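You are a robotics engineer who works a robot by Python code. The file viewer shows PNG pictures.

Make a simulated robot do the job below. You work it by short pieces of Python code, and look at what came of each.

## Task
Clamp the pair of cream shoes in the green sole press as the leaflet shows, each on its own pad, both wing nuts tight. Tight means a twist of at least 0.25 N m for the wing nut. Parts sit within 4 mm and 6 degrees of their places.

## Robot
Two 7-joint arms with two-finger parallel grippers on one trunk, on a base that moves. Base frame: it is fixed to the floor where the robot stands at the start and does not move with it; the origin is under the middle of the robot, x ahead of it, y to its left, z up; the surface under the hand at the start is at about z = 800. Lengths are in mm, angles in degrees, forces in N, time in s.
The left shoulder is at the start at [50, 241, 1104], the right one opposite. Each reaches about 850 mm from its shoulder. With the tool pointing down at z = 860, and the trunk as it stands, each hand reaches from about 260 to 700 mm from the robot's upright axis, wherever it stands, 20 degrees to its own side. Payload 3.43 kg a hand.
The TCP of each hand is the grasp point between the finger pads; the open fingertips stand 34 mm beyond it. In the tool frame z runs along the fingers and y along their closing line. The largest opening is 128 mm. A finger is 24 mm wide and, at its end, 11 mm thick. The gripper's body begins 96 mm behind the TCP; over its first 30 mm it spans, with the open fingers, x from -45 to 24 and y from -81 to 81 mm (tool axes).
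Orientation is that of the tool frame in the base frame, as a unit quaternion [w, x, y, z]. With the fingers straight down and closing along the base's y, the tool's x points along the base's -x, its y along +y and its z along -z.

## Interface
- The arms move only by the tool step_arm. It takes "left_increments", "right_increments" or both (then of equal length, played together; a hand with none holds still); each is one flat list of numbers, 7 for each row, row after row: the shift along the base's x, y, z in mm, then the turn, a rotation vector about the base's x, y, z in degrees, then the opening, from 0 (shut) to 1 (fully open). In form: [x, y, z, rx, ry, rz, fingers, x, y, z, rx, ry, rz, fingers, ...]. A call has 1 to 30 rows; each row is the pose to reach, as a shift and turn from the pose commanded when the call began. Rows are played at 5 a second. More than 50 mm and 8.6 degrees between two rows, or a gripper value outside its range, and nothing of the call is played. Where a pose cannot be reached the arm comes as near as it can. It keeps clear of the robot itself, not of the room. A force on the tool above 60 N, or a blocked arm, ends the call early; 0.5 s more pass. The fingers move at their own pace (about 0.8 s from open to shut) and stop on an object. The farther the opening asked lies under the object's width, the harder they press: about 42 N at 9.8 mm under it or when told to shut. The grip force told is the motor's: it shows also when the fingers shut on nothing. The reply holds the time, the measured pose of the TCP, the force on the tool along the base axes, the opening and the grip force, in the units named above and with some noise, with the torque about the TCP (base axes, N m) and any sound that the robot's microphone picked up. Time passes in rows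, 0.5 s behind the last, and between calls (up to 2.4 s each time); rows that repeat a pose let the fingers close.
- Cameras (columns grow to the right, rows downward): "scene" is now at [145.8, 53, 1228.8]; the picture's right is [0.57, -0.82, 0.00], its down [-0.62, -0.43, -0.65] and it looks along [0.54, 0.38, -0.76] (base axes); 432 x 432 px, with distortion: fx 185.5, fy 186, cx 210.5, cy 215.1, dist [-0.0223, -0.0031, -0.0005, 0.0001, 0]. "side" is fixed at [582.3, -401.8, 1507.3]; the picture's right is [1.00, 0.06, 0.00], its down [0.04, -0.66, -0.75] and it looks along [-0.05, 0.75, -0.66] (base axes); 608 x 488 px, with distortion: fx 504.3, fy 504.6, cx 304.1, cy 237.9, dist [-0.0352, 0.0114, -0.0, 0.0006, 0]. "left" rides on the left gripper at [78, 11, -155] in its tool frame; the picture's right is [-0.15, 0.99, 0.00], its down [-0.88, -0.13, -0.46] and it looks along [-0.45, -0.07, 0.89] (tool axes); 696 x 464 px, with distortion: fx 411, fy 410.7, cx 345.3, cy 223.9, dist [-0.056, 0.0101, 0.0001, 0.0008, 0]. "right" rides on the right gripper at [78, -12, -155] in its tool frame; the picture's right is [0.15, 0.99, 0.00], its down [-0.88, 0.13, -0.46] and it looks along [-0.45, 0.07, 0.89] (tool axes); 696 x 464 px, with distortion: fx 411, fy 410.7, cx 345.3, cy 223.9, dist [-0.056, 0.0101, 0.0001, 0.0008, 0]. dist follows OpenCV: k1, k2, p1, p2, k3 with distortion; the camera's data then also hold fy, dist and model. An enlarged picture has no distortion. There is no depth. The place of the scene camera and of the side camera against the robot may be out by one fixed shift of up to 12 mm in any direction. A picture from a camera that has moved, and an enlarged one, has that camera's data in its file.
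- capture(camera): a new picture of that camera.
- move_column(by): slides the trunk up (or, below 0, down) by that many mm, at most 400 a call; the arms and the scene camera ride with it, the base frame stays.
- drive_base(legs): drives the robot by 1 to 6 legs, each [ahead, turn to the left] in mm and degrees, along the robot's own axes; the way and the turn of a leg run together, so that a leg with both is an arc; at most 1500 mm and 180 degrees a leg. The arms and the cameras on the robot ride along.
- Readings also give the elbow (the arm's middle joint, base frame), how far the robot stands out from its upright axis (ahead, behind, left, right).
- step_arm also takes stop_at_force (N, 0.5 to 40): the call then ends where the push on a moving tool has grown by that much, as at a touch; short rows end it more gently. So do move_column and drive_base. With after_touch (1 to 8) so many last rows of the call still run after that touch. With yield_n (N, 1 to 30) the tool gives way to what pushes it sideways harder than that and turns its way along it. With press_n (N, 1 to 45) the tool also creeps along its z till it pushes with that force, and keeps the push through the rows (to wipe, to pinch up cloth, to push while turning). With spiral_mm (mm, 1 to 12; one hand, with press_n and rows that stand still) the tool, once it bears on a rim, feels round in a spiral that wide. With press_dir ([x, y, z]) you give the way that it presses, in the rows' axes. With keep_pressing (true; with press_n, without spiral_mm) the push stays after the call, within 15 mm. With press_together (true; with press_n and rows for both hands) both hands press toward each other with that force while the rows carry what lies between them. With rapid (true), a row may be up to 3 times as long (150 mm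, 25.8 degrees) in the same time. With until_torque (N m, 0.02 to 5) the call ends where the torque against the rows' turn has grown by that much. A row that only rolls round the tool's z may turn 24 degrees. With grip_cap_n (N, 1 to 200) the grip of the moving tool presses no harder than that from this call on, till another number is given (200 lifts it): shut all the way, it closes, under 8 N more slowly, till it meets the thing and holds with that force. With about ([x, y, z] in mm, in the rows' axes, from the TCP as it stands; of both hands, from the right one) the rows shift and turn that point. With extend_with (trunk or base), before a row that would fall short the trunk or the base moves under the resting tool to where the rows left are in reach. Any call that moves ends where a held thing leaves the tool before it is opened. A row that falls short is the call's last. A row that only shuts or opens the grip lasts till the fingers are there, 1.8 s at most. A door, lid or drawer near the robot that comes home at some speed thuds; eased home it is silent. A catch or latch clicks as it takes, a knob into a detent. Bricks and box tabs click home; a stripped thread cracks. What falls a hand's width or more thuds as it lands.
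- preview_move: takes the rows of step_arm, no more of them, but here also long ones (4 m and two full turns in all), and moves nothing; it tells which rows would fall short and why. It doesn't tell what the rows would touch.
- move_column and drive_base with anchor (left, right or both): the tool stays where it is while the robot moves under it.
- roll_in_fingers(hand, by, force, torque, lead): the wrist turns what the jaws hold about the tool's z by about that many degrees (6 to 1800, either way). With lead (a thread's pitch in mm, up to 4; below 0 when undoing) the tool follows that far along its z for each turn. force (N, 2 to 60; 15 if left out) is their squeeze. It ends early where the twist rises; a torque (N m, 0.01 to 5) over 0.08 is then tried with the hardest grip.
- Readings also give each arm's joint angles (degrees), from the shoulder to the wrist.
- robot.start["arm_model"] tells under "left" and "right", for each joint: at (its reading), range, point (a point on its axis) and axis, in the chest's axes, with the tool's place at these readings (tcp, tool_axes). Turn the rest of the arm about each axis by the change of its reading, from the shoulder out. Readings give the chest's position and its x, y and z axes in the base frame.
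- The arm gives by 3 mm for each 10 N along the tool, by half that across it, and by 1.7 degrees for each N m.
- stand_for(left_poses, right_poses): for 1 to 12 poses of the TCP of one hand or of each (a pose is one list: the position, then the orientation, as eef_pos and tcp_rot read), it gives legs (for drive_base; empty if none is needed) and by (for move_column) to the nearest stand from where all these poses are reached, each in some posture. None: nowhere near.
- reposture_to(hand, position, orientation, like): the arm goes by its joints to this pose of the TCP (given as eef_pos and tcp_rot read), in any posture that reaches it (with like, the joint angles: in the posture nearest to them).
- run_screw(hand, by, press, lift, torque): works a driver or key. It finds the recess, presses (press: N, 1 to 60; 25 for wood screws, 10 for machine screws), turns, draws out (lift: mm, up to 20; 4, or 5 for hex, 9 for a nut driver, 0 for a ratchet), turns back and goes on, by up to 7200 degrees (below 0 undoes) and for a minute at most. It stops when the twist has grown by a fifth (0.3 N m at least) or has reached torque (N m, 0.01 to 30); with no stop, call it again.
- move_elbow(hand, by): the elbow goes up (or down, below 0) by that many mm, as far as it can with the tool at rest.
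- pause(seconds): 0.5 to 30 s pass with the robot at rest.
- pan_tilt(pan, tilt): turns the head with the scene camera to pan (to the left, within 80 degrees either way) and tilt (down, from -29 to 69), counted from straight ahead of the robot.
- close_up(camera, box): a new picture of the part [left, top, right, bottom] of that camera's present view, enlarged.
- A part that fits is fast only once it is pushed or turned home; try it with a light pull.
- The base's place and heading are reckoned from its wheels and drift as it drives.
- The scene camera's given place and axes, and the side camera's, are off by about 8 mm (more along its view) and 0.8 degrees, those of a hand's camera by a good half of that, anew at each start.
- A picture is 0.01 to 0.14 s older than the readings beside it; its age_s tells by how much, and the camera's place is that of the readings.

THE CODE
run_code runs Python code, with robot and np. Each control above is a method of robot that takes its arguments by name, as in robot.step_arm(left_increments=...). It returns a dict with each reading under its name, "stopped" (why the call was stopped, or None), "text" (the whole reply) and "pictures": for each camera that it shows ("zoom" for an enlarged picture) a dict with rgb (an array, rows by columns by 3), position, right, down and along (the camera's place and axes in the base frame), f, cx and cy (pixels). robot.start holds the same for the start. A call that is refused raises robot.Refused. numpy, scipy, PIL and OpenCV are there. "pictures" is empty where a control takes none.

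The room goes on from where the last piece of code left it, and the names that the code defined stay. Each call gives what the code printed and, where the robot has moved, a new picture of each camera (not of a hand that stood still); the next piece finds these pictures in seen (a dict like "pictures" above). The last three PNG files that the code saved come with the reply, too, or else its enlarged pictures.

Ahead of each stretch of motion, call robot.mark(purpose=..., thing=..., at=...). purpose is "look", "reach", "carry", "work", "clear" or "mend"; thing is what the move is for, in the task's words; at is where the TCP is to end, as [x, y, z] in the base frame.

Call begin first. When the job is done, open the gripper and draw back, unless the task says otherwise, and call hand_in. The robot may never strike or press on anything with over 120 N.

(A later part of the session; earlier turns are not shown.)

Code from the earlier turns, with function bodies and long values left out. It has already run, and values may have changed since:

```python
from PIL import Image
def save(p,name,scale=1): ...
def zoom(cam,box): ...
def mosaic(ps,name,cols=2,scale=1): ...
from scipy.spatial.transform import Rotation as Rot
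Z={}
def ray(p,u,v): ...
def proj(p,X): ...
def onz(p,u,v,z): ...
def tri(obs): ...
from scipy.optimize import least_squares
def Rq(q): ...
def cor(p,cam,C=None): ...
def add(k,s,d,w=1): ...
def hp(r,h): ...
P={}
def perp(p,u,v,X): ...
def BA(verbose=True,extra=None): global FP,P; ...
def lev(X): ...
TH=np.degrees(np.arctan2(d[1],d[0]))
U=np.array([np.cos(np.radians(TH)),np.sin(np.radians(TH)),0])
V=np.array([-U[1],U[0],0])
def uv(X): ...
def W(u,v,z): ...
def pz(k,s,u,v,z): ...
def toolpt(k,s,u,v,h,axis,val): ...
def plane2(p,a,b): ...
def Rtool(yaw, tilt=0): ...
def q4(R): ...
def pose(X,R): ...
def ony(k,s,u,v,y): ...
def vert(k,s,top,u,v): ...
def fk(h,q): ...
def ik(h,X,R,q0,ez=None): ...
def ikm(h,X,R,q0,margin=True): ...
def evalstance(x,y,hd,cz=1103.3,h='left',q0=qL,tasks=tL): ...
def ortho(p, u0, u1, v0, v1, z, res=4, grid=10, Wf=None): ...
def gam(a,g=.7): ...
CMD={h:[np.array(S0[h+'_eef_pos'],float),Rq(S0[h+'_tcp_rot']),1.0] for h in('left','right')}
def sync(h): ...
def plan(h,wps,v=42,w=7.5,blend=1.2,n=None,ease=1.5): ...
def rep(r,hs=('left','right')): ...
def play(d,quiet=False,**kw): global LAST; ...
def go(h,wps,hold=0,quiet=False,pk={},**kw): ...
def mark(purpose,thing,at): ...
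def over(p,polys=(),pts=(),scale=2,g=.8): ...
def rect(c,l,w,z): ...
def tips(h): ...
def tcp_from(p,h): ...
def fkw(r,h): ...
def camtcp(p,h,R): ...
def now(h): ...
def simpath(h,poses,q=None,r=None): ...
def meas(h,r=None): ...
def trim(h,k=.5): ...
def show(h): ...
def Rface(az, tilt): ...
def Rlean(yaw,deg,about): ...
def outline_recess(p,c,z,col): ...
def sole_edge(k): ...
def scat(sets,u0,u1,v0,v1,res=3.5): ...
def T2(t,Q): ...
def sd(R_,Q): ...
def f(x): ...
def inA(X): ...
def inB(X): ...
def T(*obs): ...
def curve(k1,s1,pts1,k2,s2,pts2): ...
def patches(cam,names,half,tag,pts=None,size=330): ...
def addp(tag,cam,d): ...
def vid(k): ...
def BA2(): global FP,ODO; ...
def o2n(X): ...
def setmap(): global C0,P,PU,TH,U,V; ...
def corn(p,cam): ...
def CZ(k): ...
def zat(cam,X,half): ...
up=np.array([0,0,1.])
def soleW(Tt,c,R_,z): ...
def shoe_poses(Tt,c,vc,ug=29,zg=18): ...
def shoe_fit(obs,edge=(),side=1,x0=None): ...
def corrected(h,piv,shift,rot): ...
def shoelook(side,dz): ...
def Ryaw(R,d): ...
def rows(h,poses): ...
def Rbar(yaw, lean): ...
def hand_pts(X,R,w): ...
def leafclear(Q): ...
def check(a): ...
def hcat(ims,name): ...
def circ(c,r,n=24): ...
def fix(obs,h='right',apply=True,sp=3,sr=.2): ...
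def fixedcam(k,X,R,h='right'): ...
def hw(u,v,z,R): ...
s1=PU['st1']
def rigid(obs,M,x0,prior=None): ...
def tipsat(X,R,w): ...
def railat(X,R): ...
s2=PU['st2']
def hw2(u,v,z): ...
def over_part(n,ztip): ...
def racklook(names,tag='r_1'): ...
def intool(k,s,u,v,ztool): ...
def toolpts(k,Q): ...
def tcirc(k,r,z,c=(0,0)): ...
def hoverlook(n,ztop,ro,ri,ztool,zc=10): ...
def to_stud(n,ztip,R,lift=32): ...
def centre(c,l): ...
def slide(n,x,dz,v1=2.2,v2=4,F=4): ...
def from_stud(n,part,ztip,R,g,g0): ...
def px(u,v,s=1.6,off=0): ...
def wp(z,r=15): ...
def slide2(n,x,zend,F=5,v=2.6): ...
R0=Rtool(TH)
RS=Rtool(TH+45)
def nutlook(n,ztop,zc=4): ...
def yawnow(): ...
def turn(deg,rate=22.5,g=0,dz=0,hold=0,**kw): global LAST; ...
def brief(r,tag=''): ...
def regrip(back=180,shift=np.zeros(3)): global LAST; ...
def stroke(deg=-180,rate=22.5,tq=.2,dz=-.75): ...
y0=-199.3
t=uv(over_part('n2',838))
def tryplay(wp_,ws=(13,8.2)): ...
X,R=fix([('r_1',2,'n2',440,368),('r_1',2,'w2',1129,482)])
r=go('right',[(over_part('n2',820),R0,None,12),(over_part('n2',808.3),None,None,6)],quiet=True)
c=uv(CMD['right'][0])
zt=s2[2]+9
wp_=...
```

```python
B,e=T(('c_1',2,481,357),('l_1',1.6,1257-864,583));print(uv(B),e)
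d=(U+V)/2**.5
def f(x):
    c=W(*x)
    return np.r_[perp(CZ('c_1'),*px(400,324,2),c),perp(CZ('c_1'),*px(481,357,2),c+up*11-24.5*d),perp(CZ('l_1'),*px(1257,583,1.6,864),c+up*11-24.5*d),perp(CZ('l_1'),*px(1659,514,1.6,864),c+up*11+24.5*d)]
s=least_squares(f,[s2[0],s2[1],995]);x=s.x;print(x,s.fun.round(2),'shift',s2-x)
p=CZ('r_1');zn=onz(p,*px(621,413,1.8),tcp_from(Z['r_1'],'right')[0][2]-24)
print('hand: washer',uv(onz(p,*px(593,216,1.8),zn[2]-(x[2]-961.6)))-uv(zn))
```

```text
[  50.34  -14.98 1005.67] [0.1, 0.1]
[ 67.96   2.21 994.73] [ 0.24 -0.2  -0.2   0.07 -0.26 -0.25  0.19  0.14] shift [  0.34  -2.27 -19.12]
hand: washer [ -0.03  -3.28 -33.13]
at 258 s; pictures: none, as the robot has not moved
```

```python
z0=meas('right')[0][2];X=CMD['right'][0]+U*.3-V*2.4
r=go('right',[(X-up*2,None,None,2.2),(X-up*18.5,None,None,1.8)],stop_at_force=3.5)
zt=994.7-(z0-meas('right')[0][2]);print('nut top',zt)
nutlook('st2',980.2)
```

```text
t 261.1 stopped: stopped in row 12 (right hand): the force on the tool changed by as much as was asked; the commanded pose now lies on the row's line, as far along as the tool got
right uv [  66.92    0.23 1004.1 ] rot(u,v,z) [ 0.12 -0.02 44.93] w 18.9 grip 41.8 F [0.5, 0.9, 0.3] M [0.1, 0.04, -0.02] 
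   q [108.9, 5.7, -91.4, 73.7, -72.1, 95.6, -135.9] elbow [  40. -300. 1203.] off [-0.52  0.59 -0.13] [0.02 0.02 0.07]
["right joints allow a turn about the tool's z of: [330.0, -30.0]", "stopped in row 12 (right hand): the force on the tool changed by as much as was asked; the commanded pose now lies on the row's line, as far along as the tool got"]
nut top 980.1159950420715
z1.png offsets [0, 864] width 1977
at 261 s; pictures: scene, right, side, z1.png, z2.png
```

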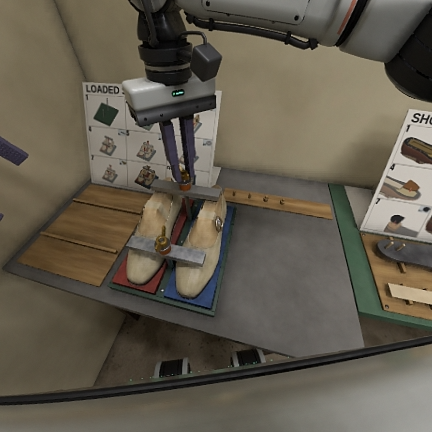

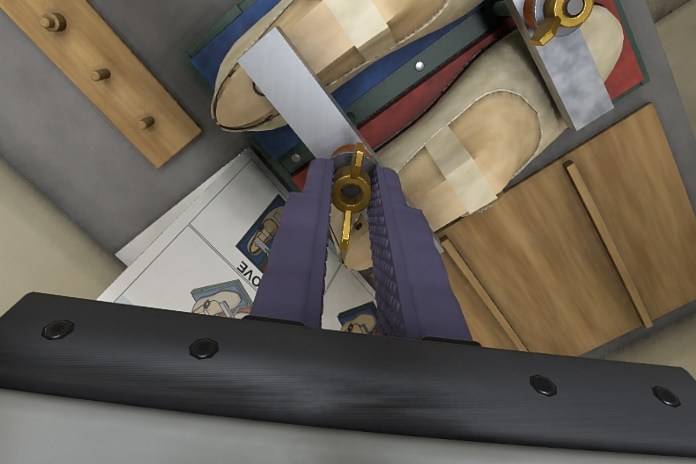

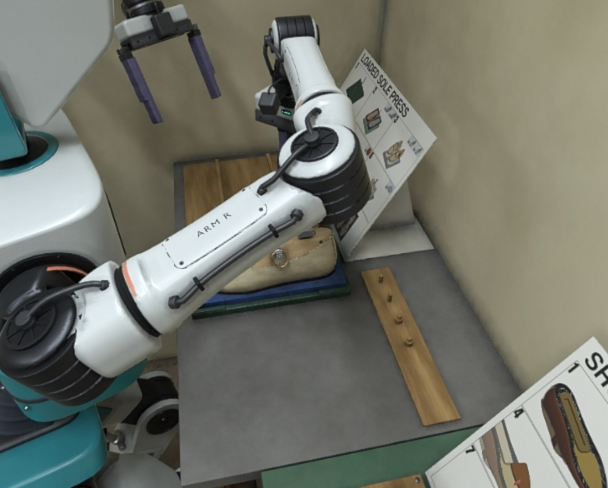

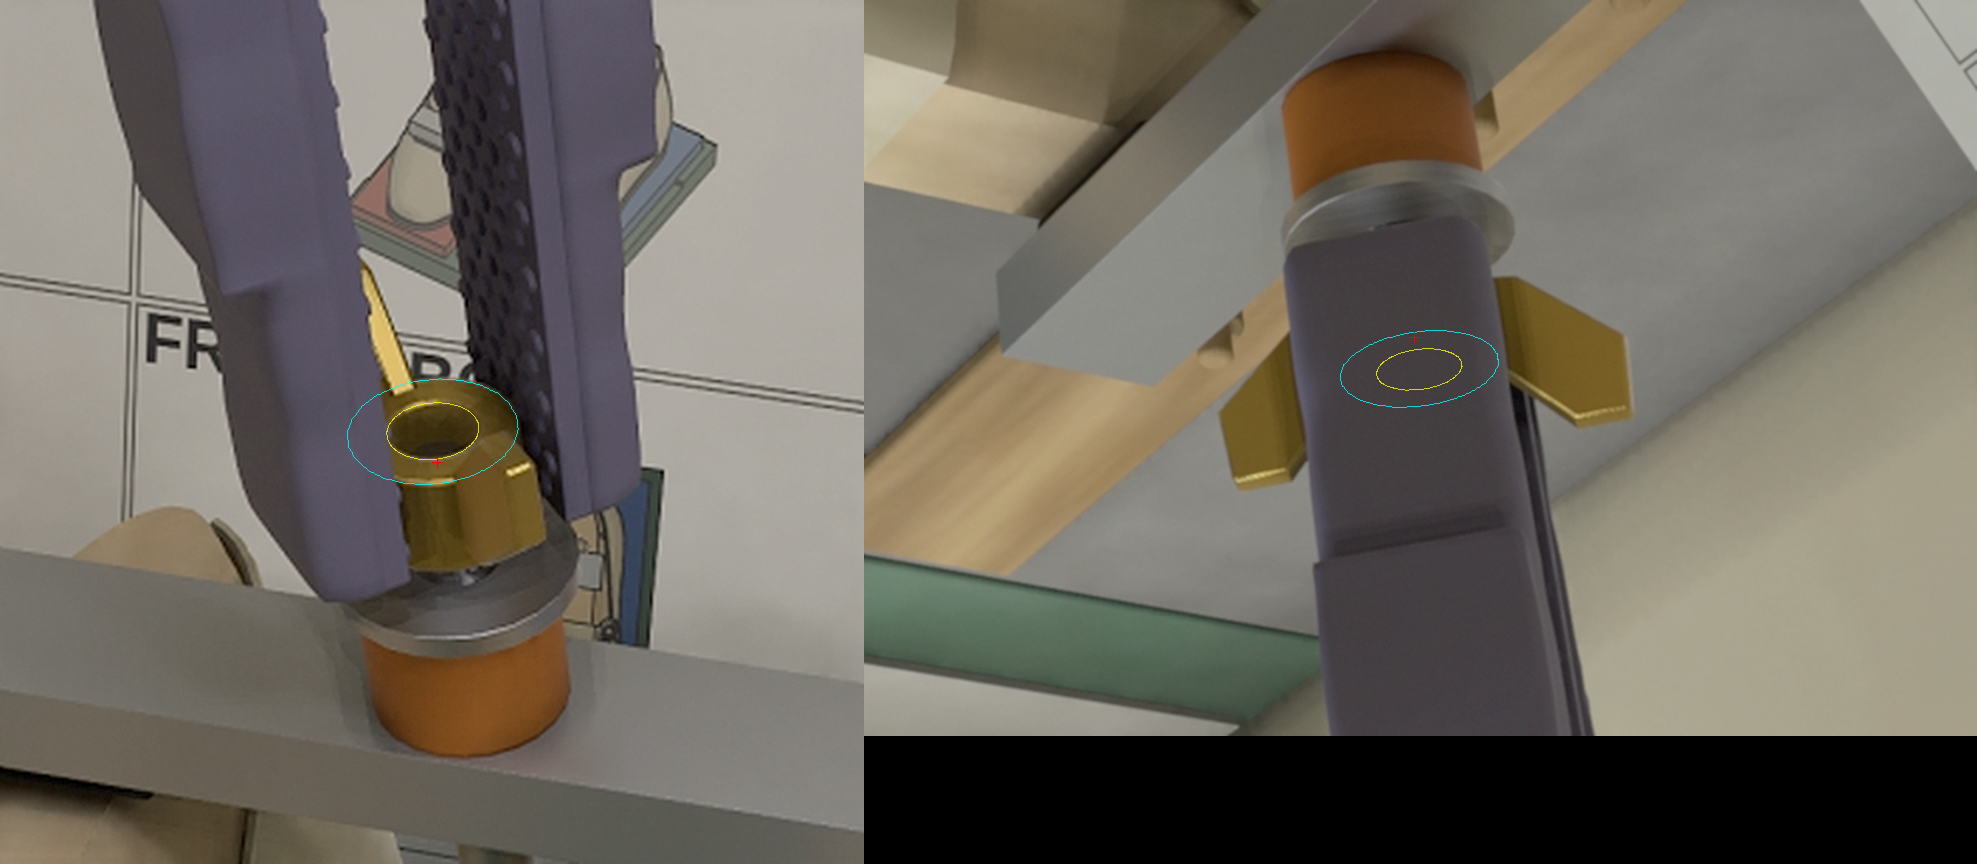

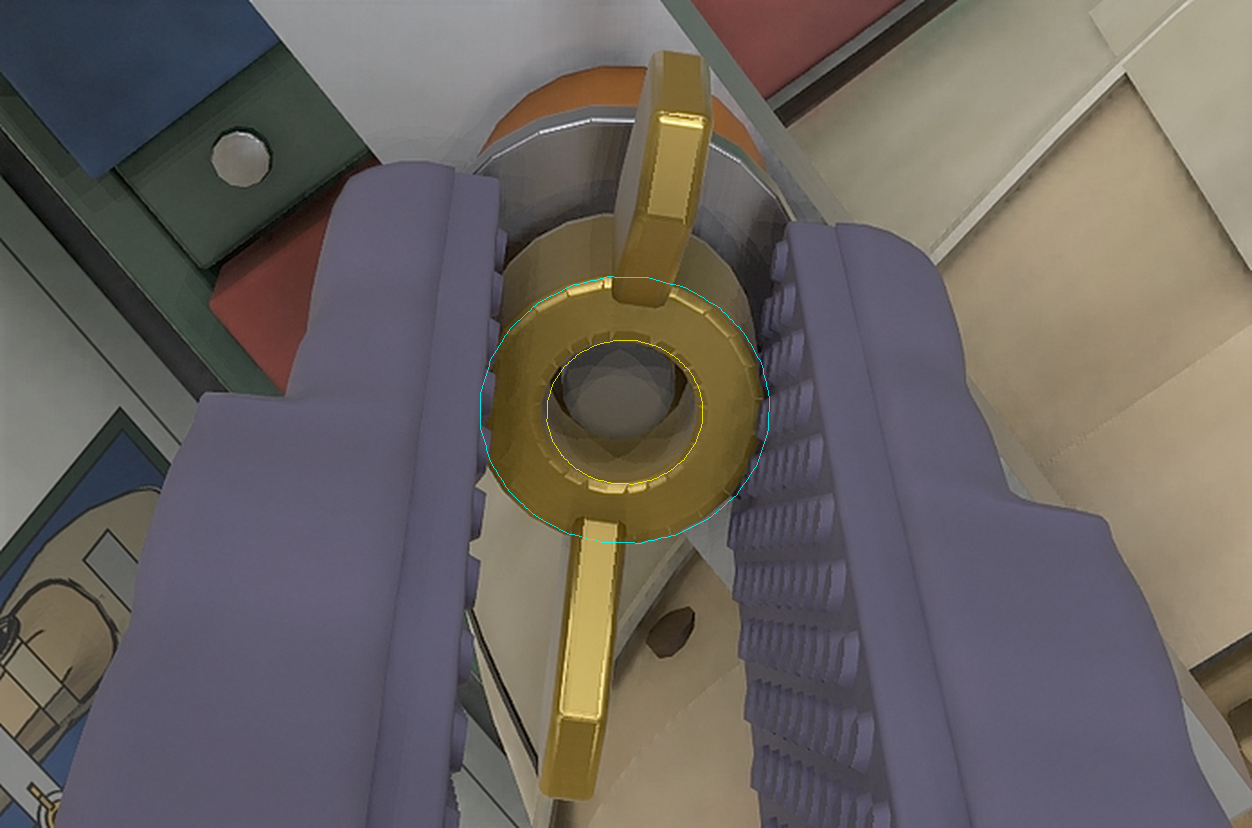

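```python
a=[(CMD['right'][0],Ryaw(CMD['right'][1],-15*i),.5) for i in range(1,19)]
if check(a):
    mark('work','wing nut',W(s2[0],s2[1],1003))
    r=turn(-225,15,press_n=4,until_torque=.25);rep(r,['right'])
    nutlook('st2',979.3)
```

```text
leaflet 116 wall 176.8 lowest 970.2
t 264.5 stopped: None
right uv [  68.34   -0.26 1003.4 ] rot(u,v,z) [ -0.02  -0.18 179.74] w 18.9 grip 42.0 F [2.1, 3.6, 2.8] M [-0.02, -0.22, 0.02] 
   q [122.4, 3.0, -111.7, 73.6, -53.2, 82.8, 82.7] elbow [  13. -294. 1261.] off [ 0.98  0.49 -0.83] [ 0.2  -0.01 -0.12]
["right joints allow a turn about the tool's z of: [110.0, -260.0]"]
z1.png offsets [0, 864] width 1977
at 264 s; pictures: scene, right, side, z1.png, z2.png
```

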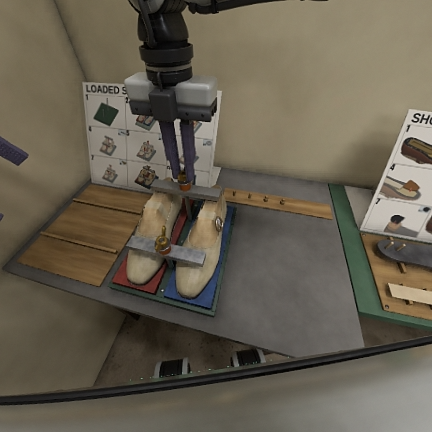

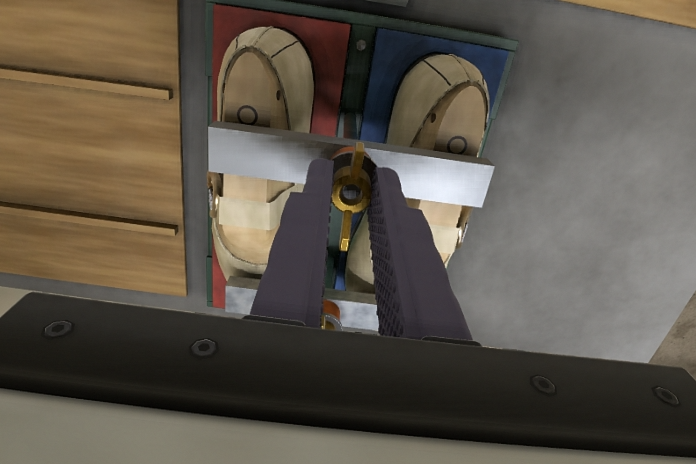

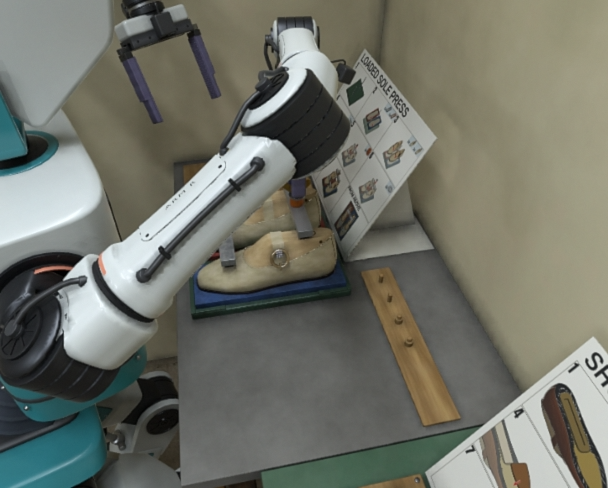

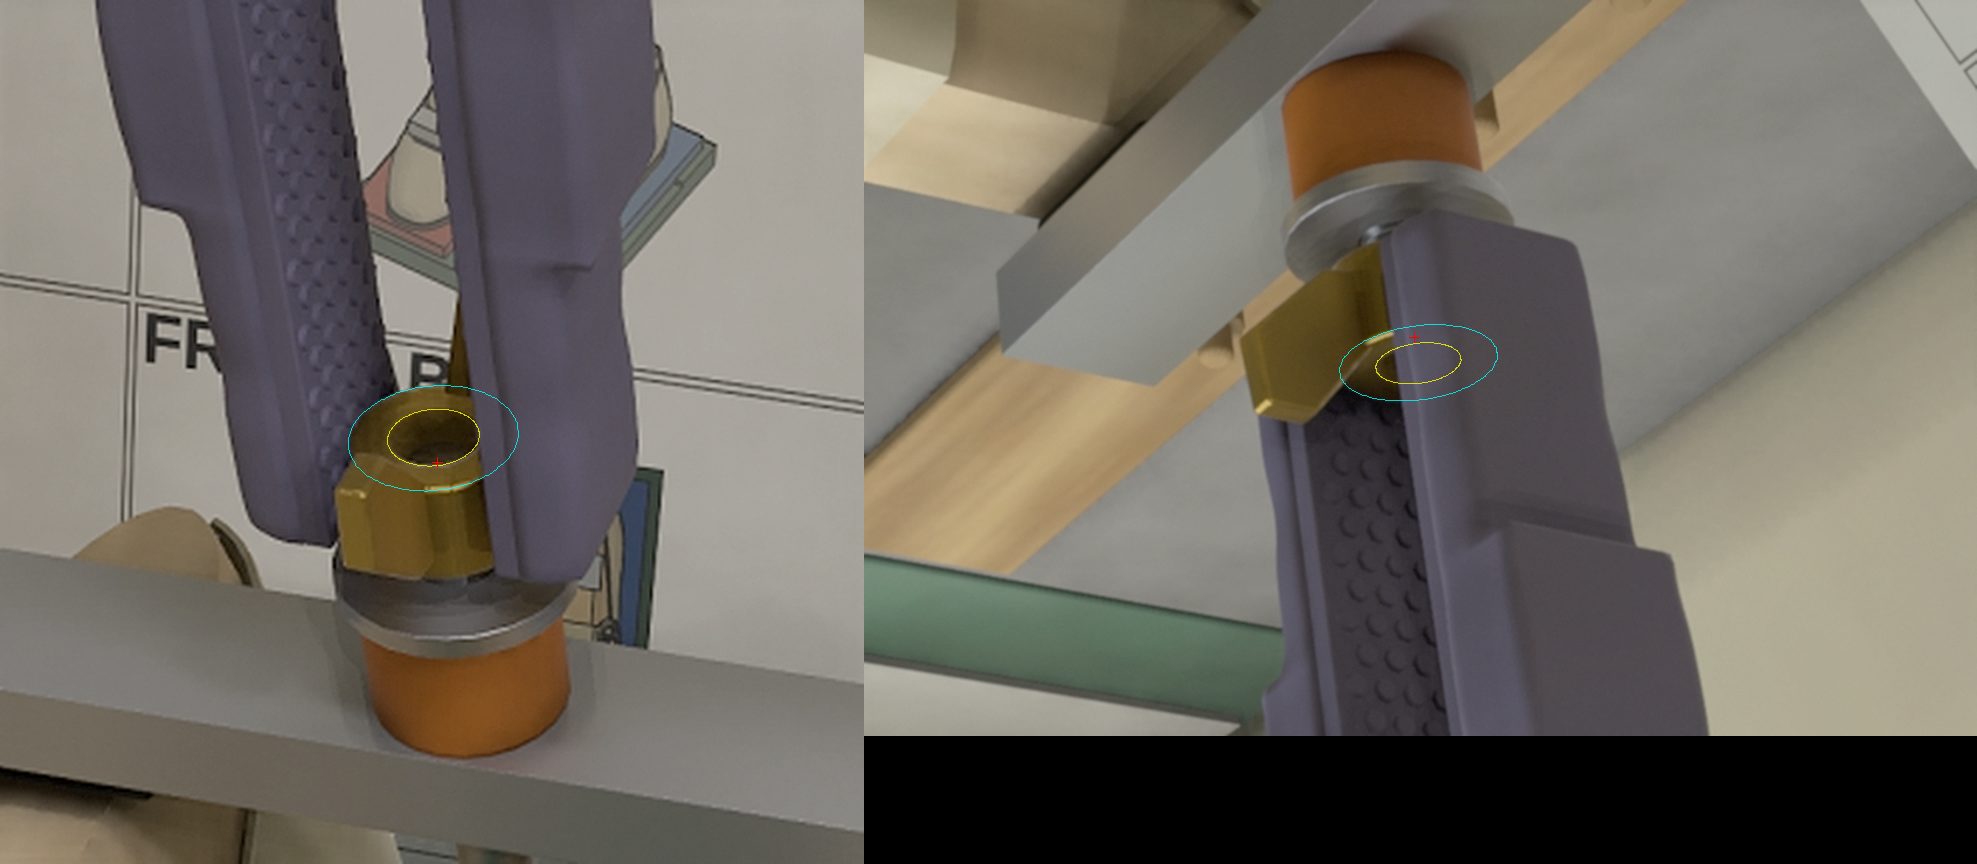

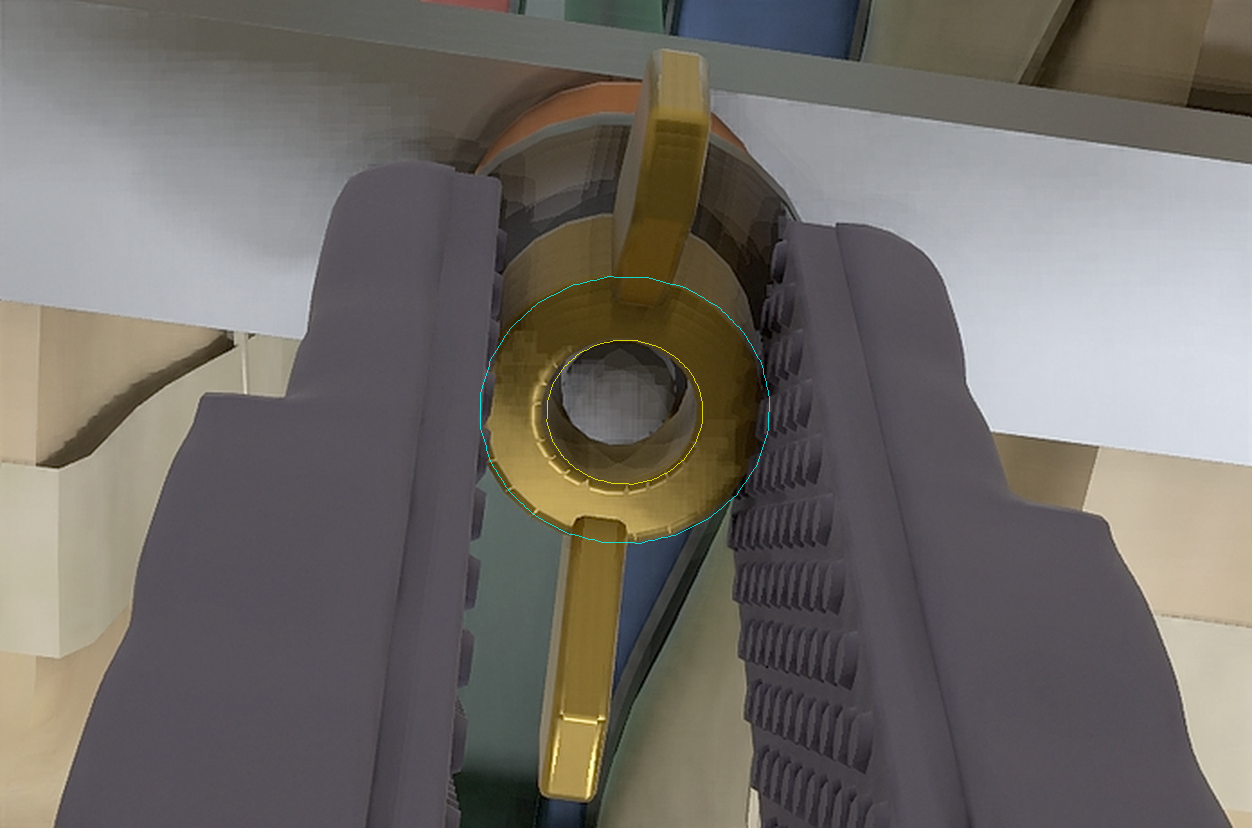

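```python
mark('work','wing nut',W(s2[0],s2[1],999))
for i in range(5):
    r=regrip(180,np.array([.25,.4,1.8]) if i==0 else np.zeros(3));brief(r,'regrip')
    if r['stopped'] or abs(r['right_gripper_width']-18.9)>1: break
    r=stroke();brief(r,'turn')
    if r['stopped'] or abs(r['right_gripper_width']-18.9)>.6: break
nutlook('st2',979.3-.75*(i+1))
```

```text
regrip 268.4 uv [  67.83   -0.22 1003.6 ] yaw -0.0 w 18.9 F [1.2, 1.2, -0.6] M [0.03, -0.01, 0.06] []
turn 270.5 uv [  65.62   -0.35 1002.4 ] yaw -180.3 w 18.9 F [1.1, 4.3, 0.2] M [-0.04, 0.0, 0.07] []
regrip 274.2 uv [  65.47   -0.51 1001.9 ] yaw -0.2 w 18.9 F [-0.5, 1.6, -0.2] M [0.05, 0.0, 0.04] []
turn 276.2 uv [  66.32    0.71 1001.6 ] yaw -180.0 w 18.9 F [1.3, 1.5, 0.4] M [-0.03, -0.05, 0.01] []
regrip 279.8 uv [  65.98    0.59 1002.  ] yaw -0.1 w 18.9 F [-1.1, 2.7, 0.4] M [0.01, -0.07, 0.03] []
turn 281.8 uv [  66.22    0.73 1001.3 ] yaw -180.2 w 18.9 F [-0.5, 0.7, -0.5] M [-0.06, -0.01, 0.04] []
regrip 285.4 uv [  65.76    0.55 1001.2 ] yaw -0.2 w 18.9 F [-0.6, 0.8, -0.1] M [0.01, 0.0, 0.01] []
turn 287.6 uv [  67.69    0.02 1000.5 ] yaw -180.2 w 18.9 F [1.8, 3.4, 0.2] M [-0.12, -0.05, 0.05] []
regrip 290.9 uv [ 66.85   0.36 999.5 ] yaw -0.1 w 18.9 F [0.3, 2.0, 0.3] M [0.06, 0.04, 0.04] []
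turn 293.0 uv [ 67.61  -0.27 999.6 ] yaw -180.2 w 18.9 F [0.0, 4.3, -0.5] M [-0.04, -0.02, 0.03] []
z1.png offsets [0, 864] width 1977
at 293 s; pictures: scene, right, side, z1.png, z2.png
```

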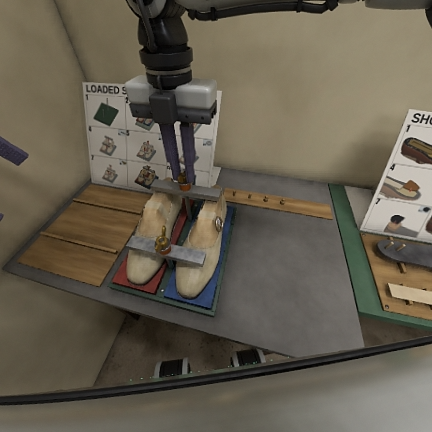

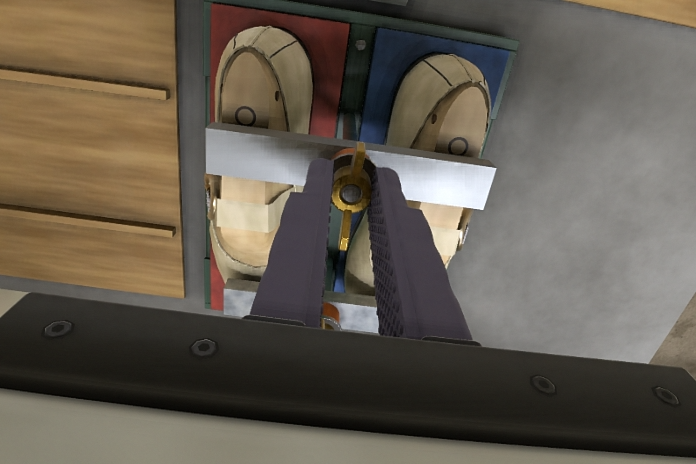

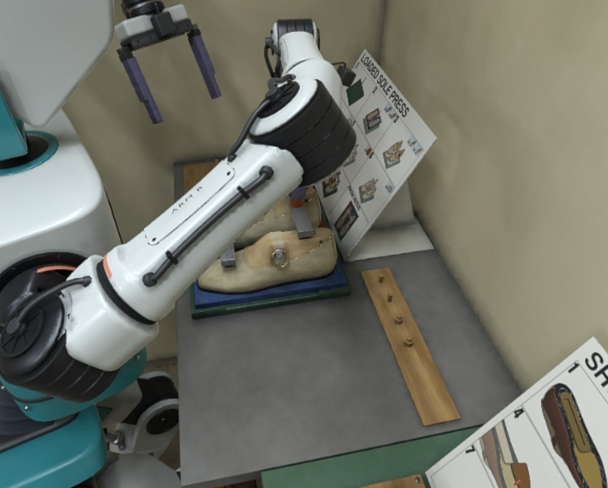

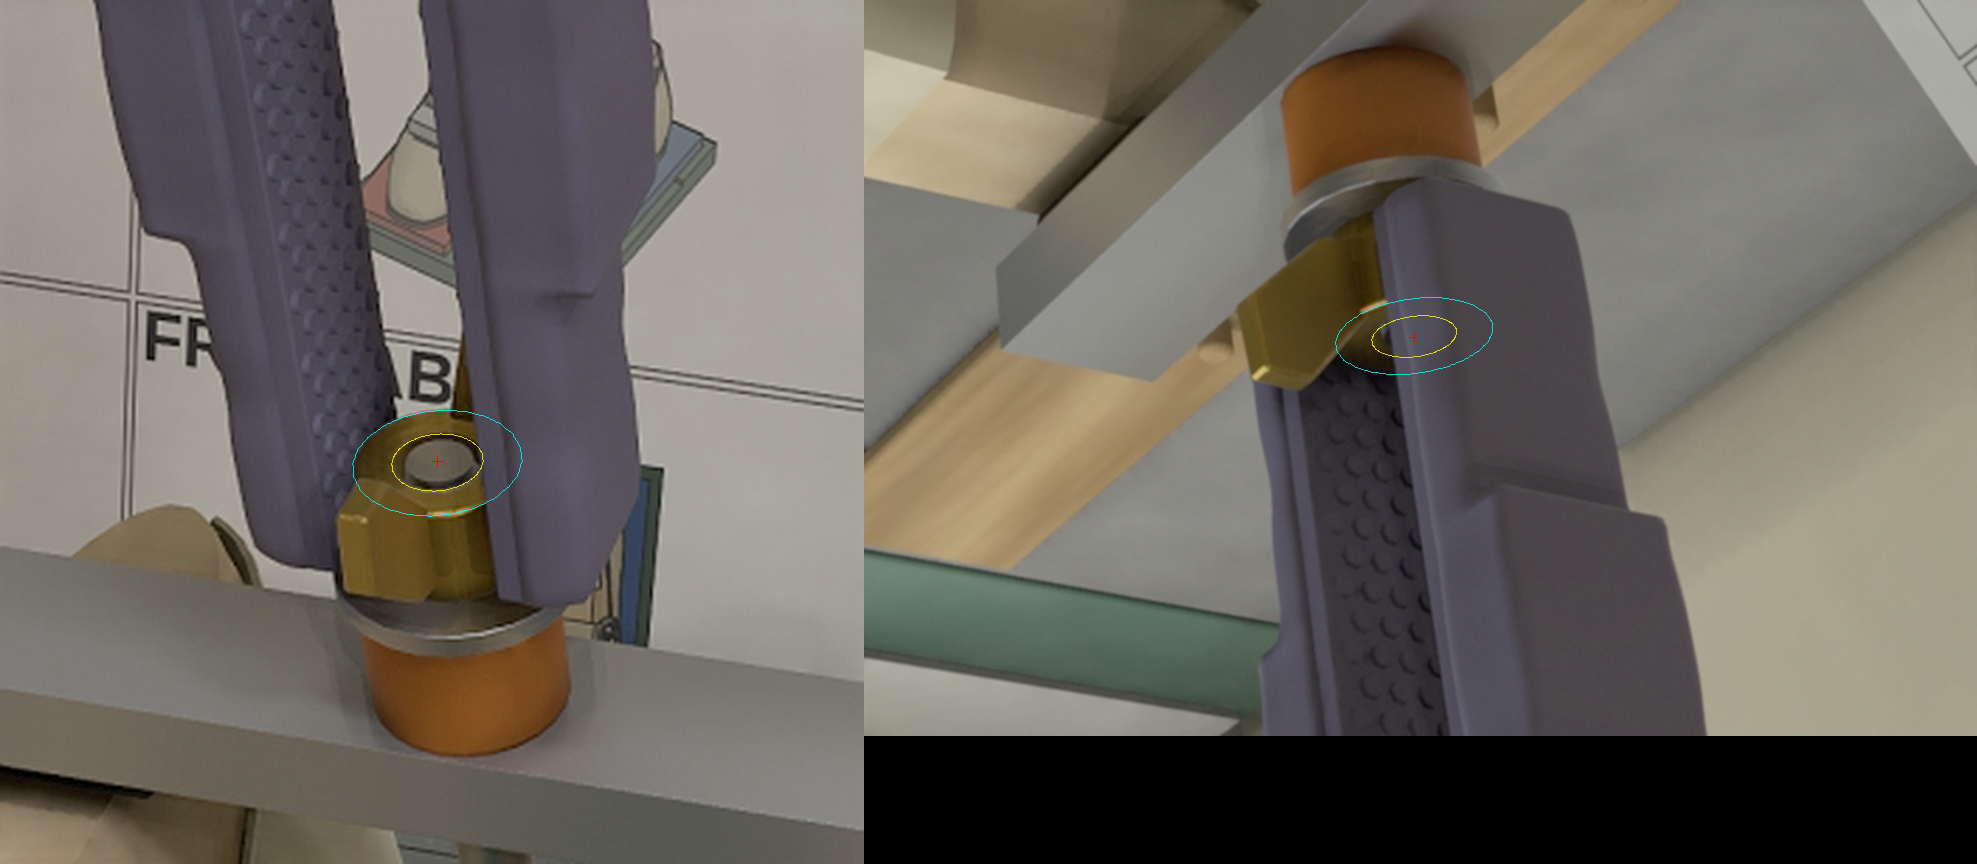

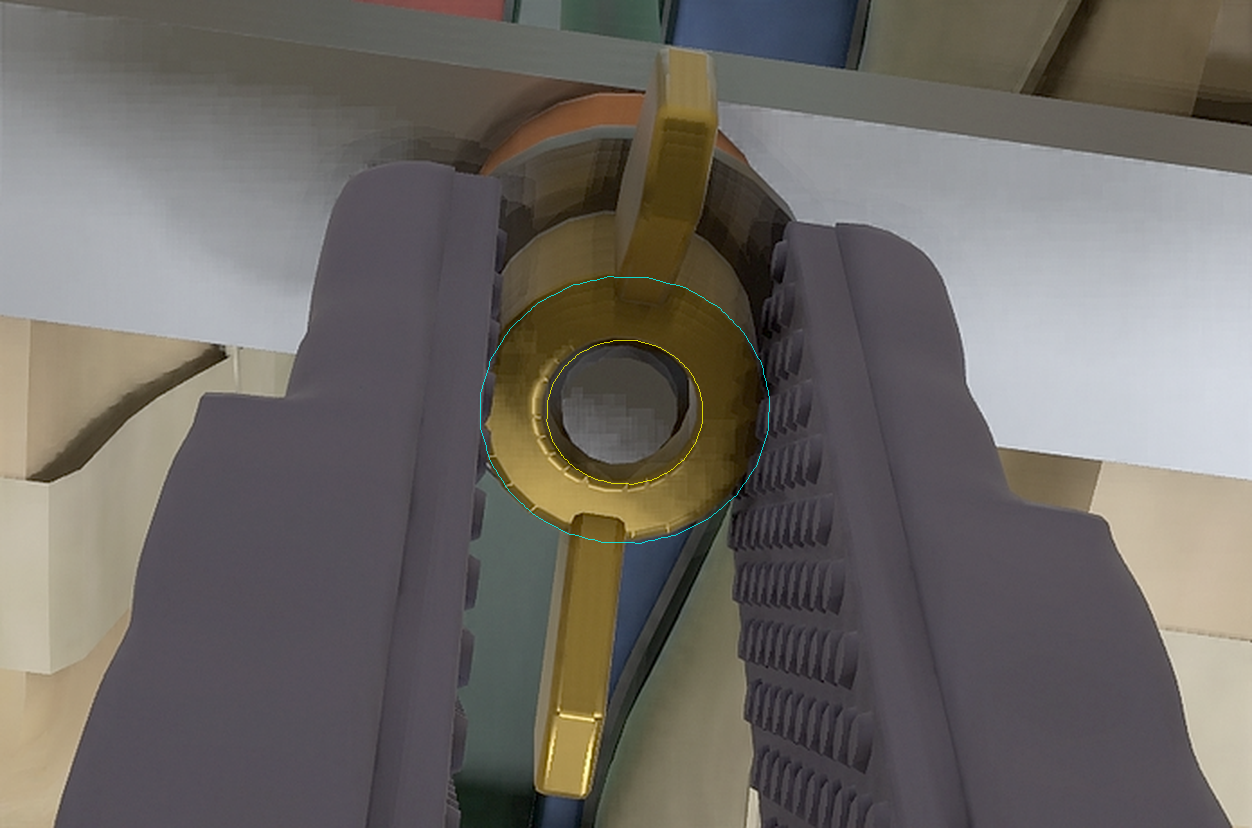

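```python
r=regrip(180,np.array([.05,.35,.6]));brief(r,'regrip')
r=stroke(rate=18,tq=.2);brief(r,'turn')
if not r['stopped'] and abs(r['right_gripper_width']-18.9)<.6:
    r=regrip(180);brief(r,'regrip')
    r=stroke(-240,rate=8.5,tq=.35,dz=-.8);brief(r,'tighten')
rep(r,['right'])
nutlook('st2',974.05)
```

```text
regrip 296.7 uv [  67.82   -0.64 1000.4 ] yaw -0.2 w 18.9 F [-0.1, 2.0, 0.4] M [0.1, 0.06, 0.07] []
turn 299.2 uv [ 67.52   0.17 998.6 ] yaw -180.4 w 18.9 F [-1.3, 0.1, 0.0] M [0.02, -0.03, 0.04] []
regrip 302.7 uv [ 67.52   0.17 998.7 ] yaw 0.1 w 18.9 F [0.1, 1.5, -1.0] M [0.08, 0.04, 0.01] []
tighten 308.7 uv [ 66.61  -0.51 999.6 ] yaw -198.9 w 17.6 F [-0.1, 0.4, 0.2] M [-0.04, -0.01, -0.16] ['stopped in row 25 (right hand): the torque grew by the amount asked; the commanded pose is now the measured one']
t 308.7 stopped: stopped in row 25 (right hand): the torque grew by the amount asked; the commanded pose is now the measured one
right uv [ 66.61  -0.51 999.6 ] rot(u,v,z) [  0.49  -0.07 161.13] w 17.6 grip 41.5 F [-0.1, 0.4, 0.2] M [-0.04, -0.01, -0.16] 
   q [120.8, 3.5, -110.2, 74.0, -55.0, 83.2, 102.1] elbow [  16. -297. 1258.] off [-0.5  -0.13 -0.05] [-0.07  0.13  0.07]
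["right joints allow a turn about the tool's z of: [90.0, -280.0]", 'stopped in row 25 (right hand): the torque grew by the amount asked; the commanded pose is now the measured one']
z1.png offsets [0, 864] width 1977
at 309 s; pictures: scene, right, side, z1.png, z2.png
```

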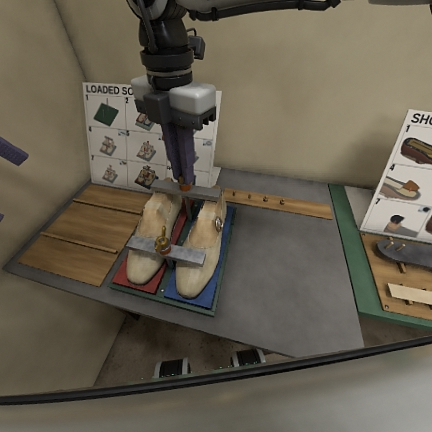

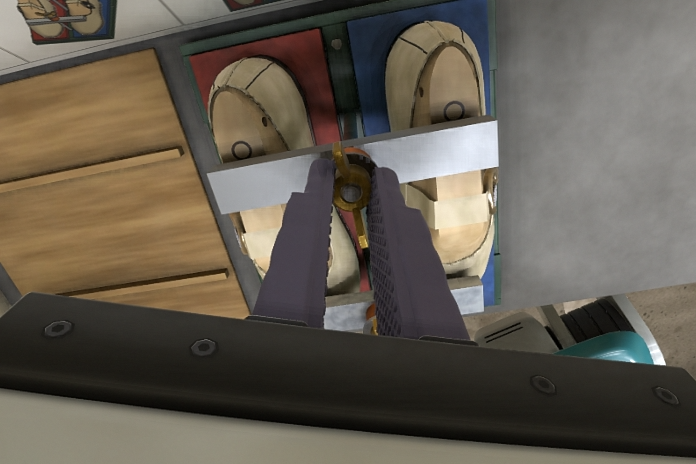

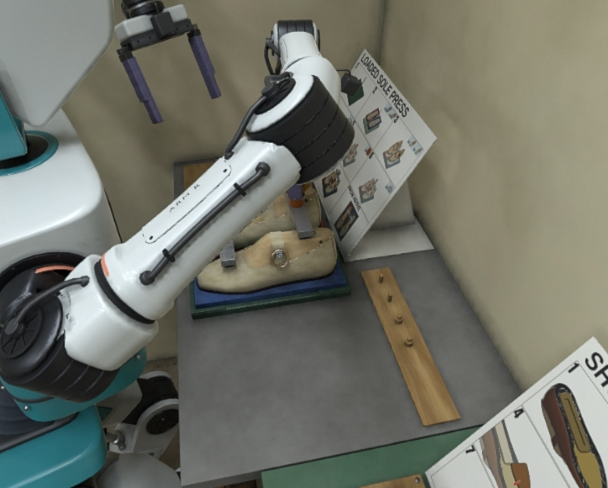

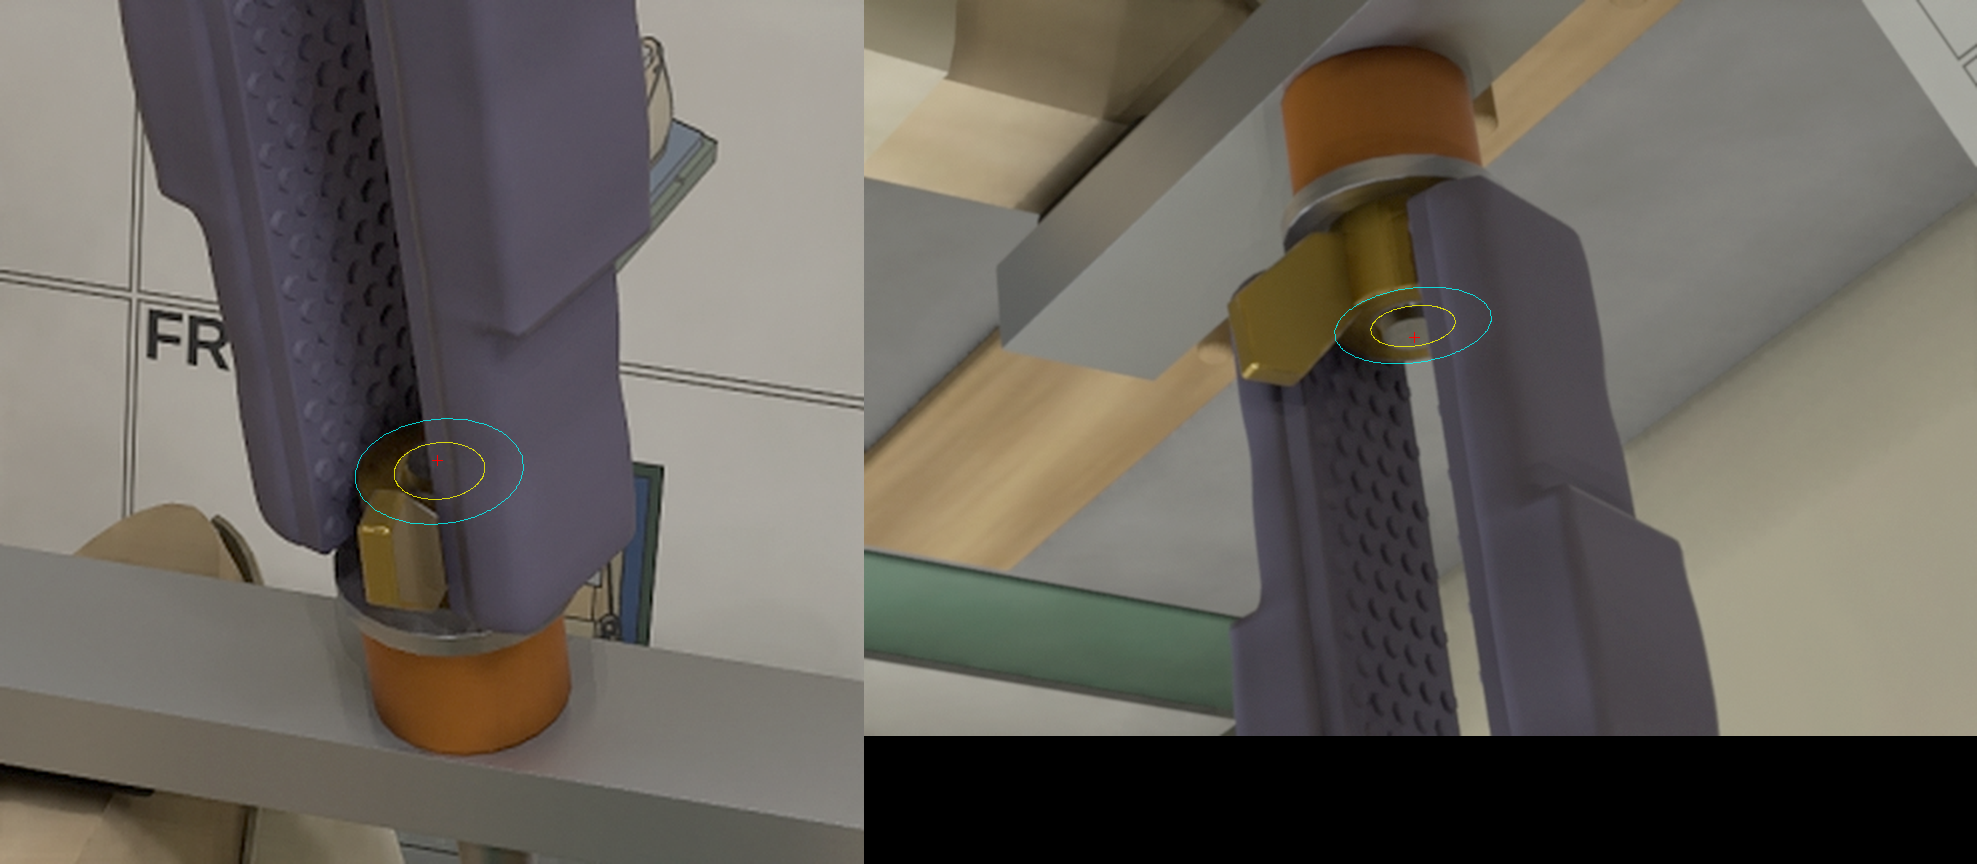

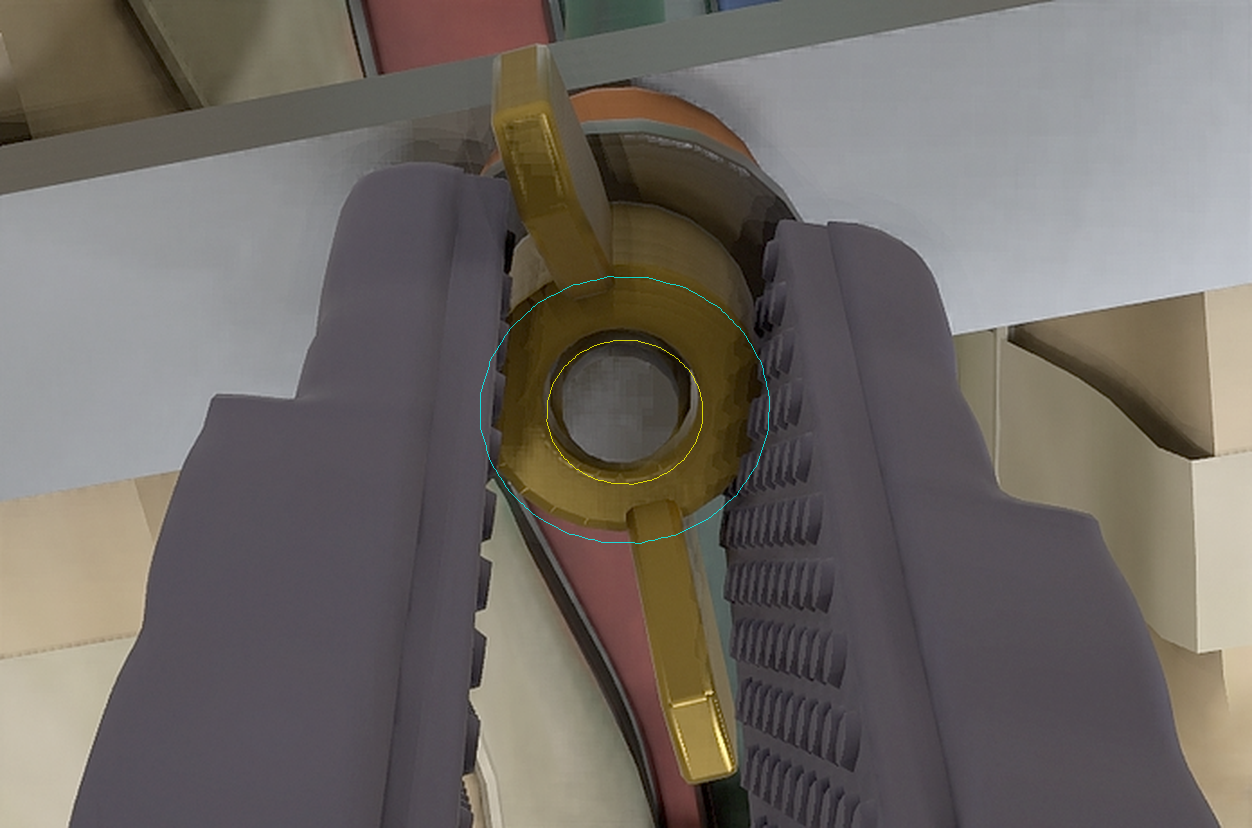

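```python
r=turn(-7,3,hold=2,until_torque=.7);brief(r,'check');rep(r,['right'])
nutlook('st2',974.05)
Z['l_ref2']=zat('left',P['st1']-up*15,64);Z['c_ref2']=zat('scene',P['st1']-up*15,30)
hcat([over(CZ('c_ref2'),[],[],2,.8),over(CZ('l_ref2'),[],[],1.6,.8)],'z3.png')
```

```text
check 310.5 uv [ 66.44  -0.36 999.6 ] yaw -204.7 w 18.1 F [0.2, 0.3, 1.4] M [0.06, 0.03, 0.4] []
t 310.5 stopped: None
right uv [ 66.44  -0.36 999.6 ] rot(u,v,z) [  0.45  -0.22 155.39] w 18.1 grip 42.2 F [0.2, 0.3, 1.4] M [0.06, 0.03, 0.4] 
   q [121.4, 3.3, -110.9, 74.0, -54.3, 82.8, 107.6] elbow [  18. -296. 1259.] off [-0.7  -0.03 -0.05] [0.04 0.13 1.33]
["right joints allow a turn about the tool's z of: [80.0, -280.0]"]
z1.png offsets [0, 864] width 1977
z3.png offsets [0, 864] width 1977
at 311 s; pictures: scene, right, side, z1.png, z2.png, z3.png
```

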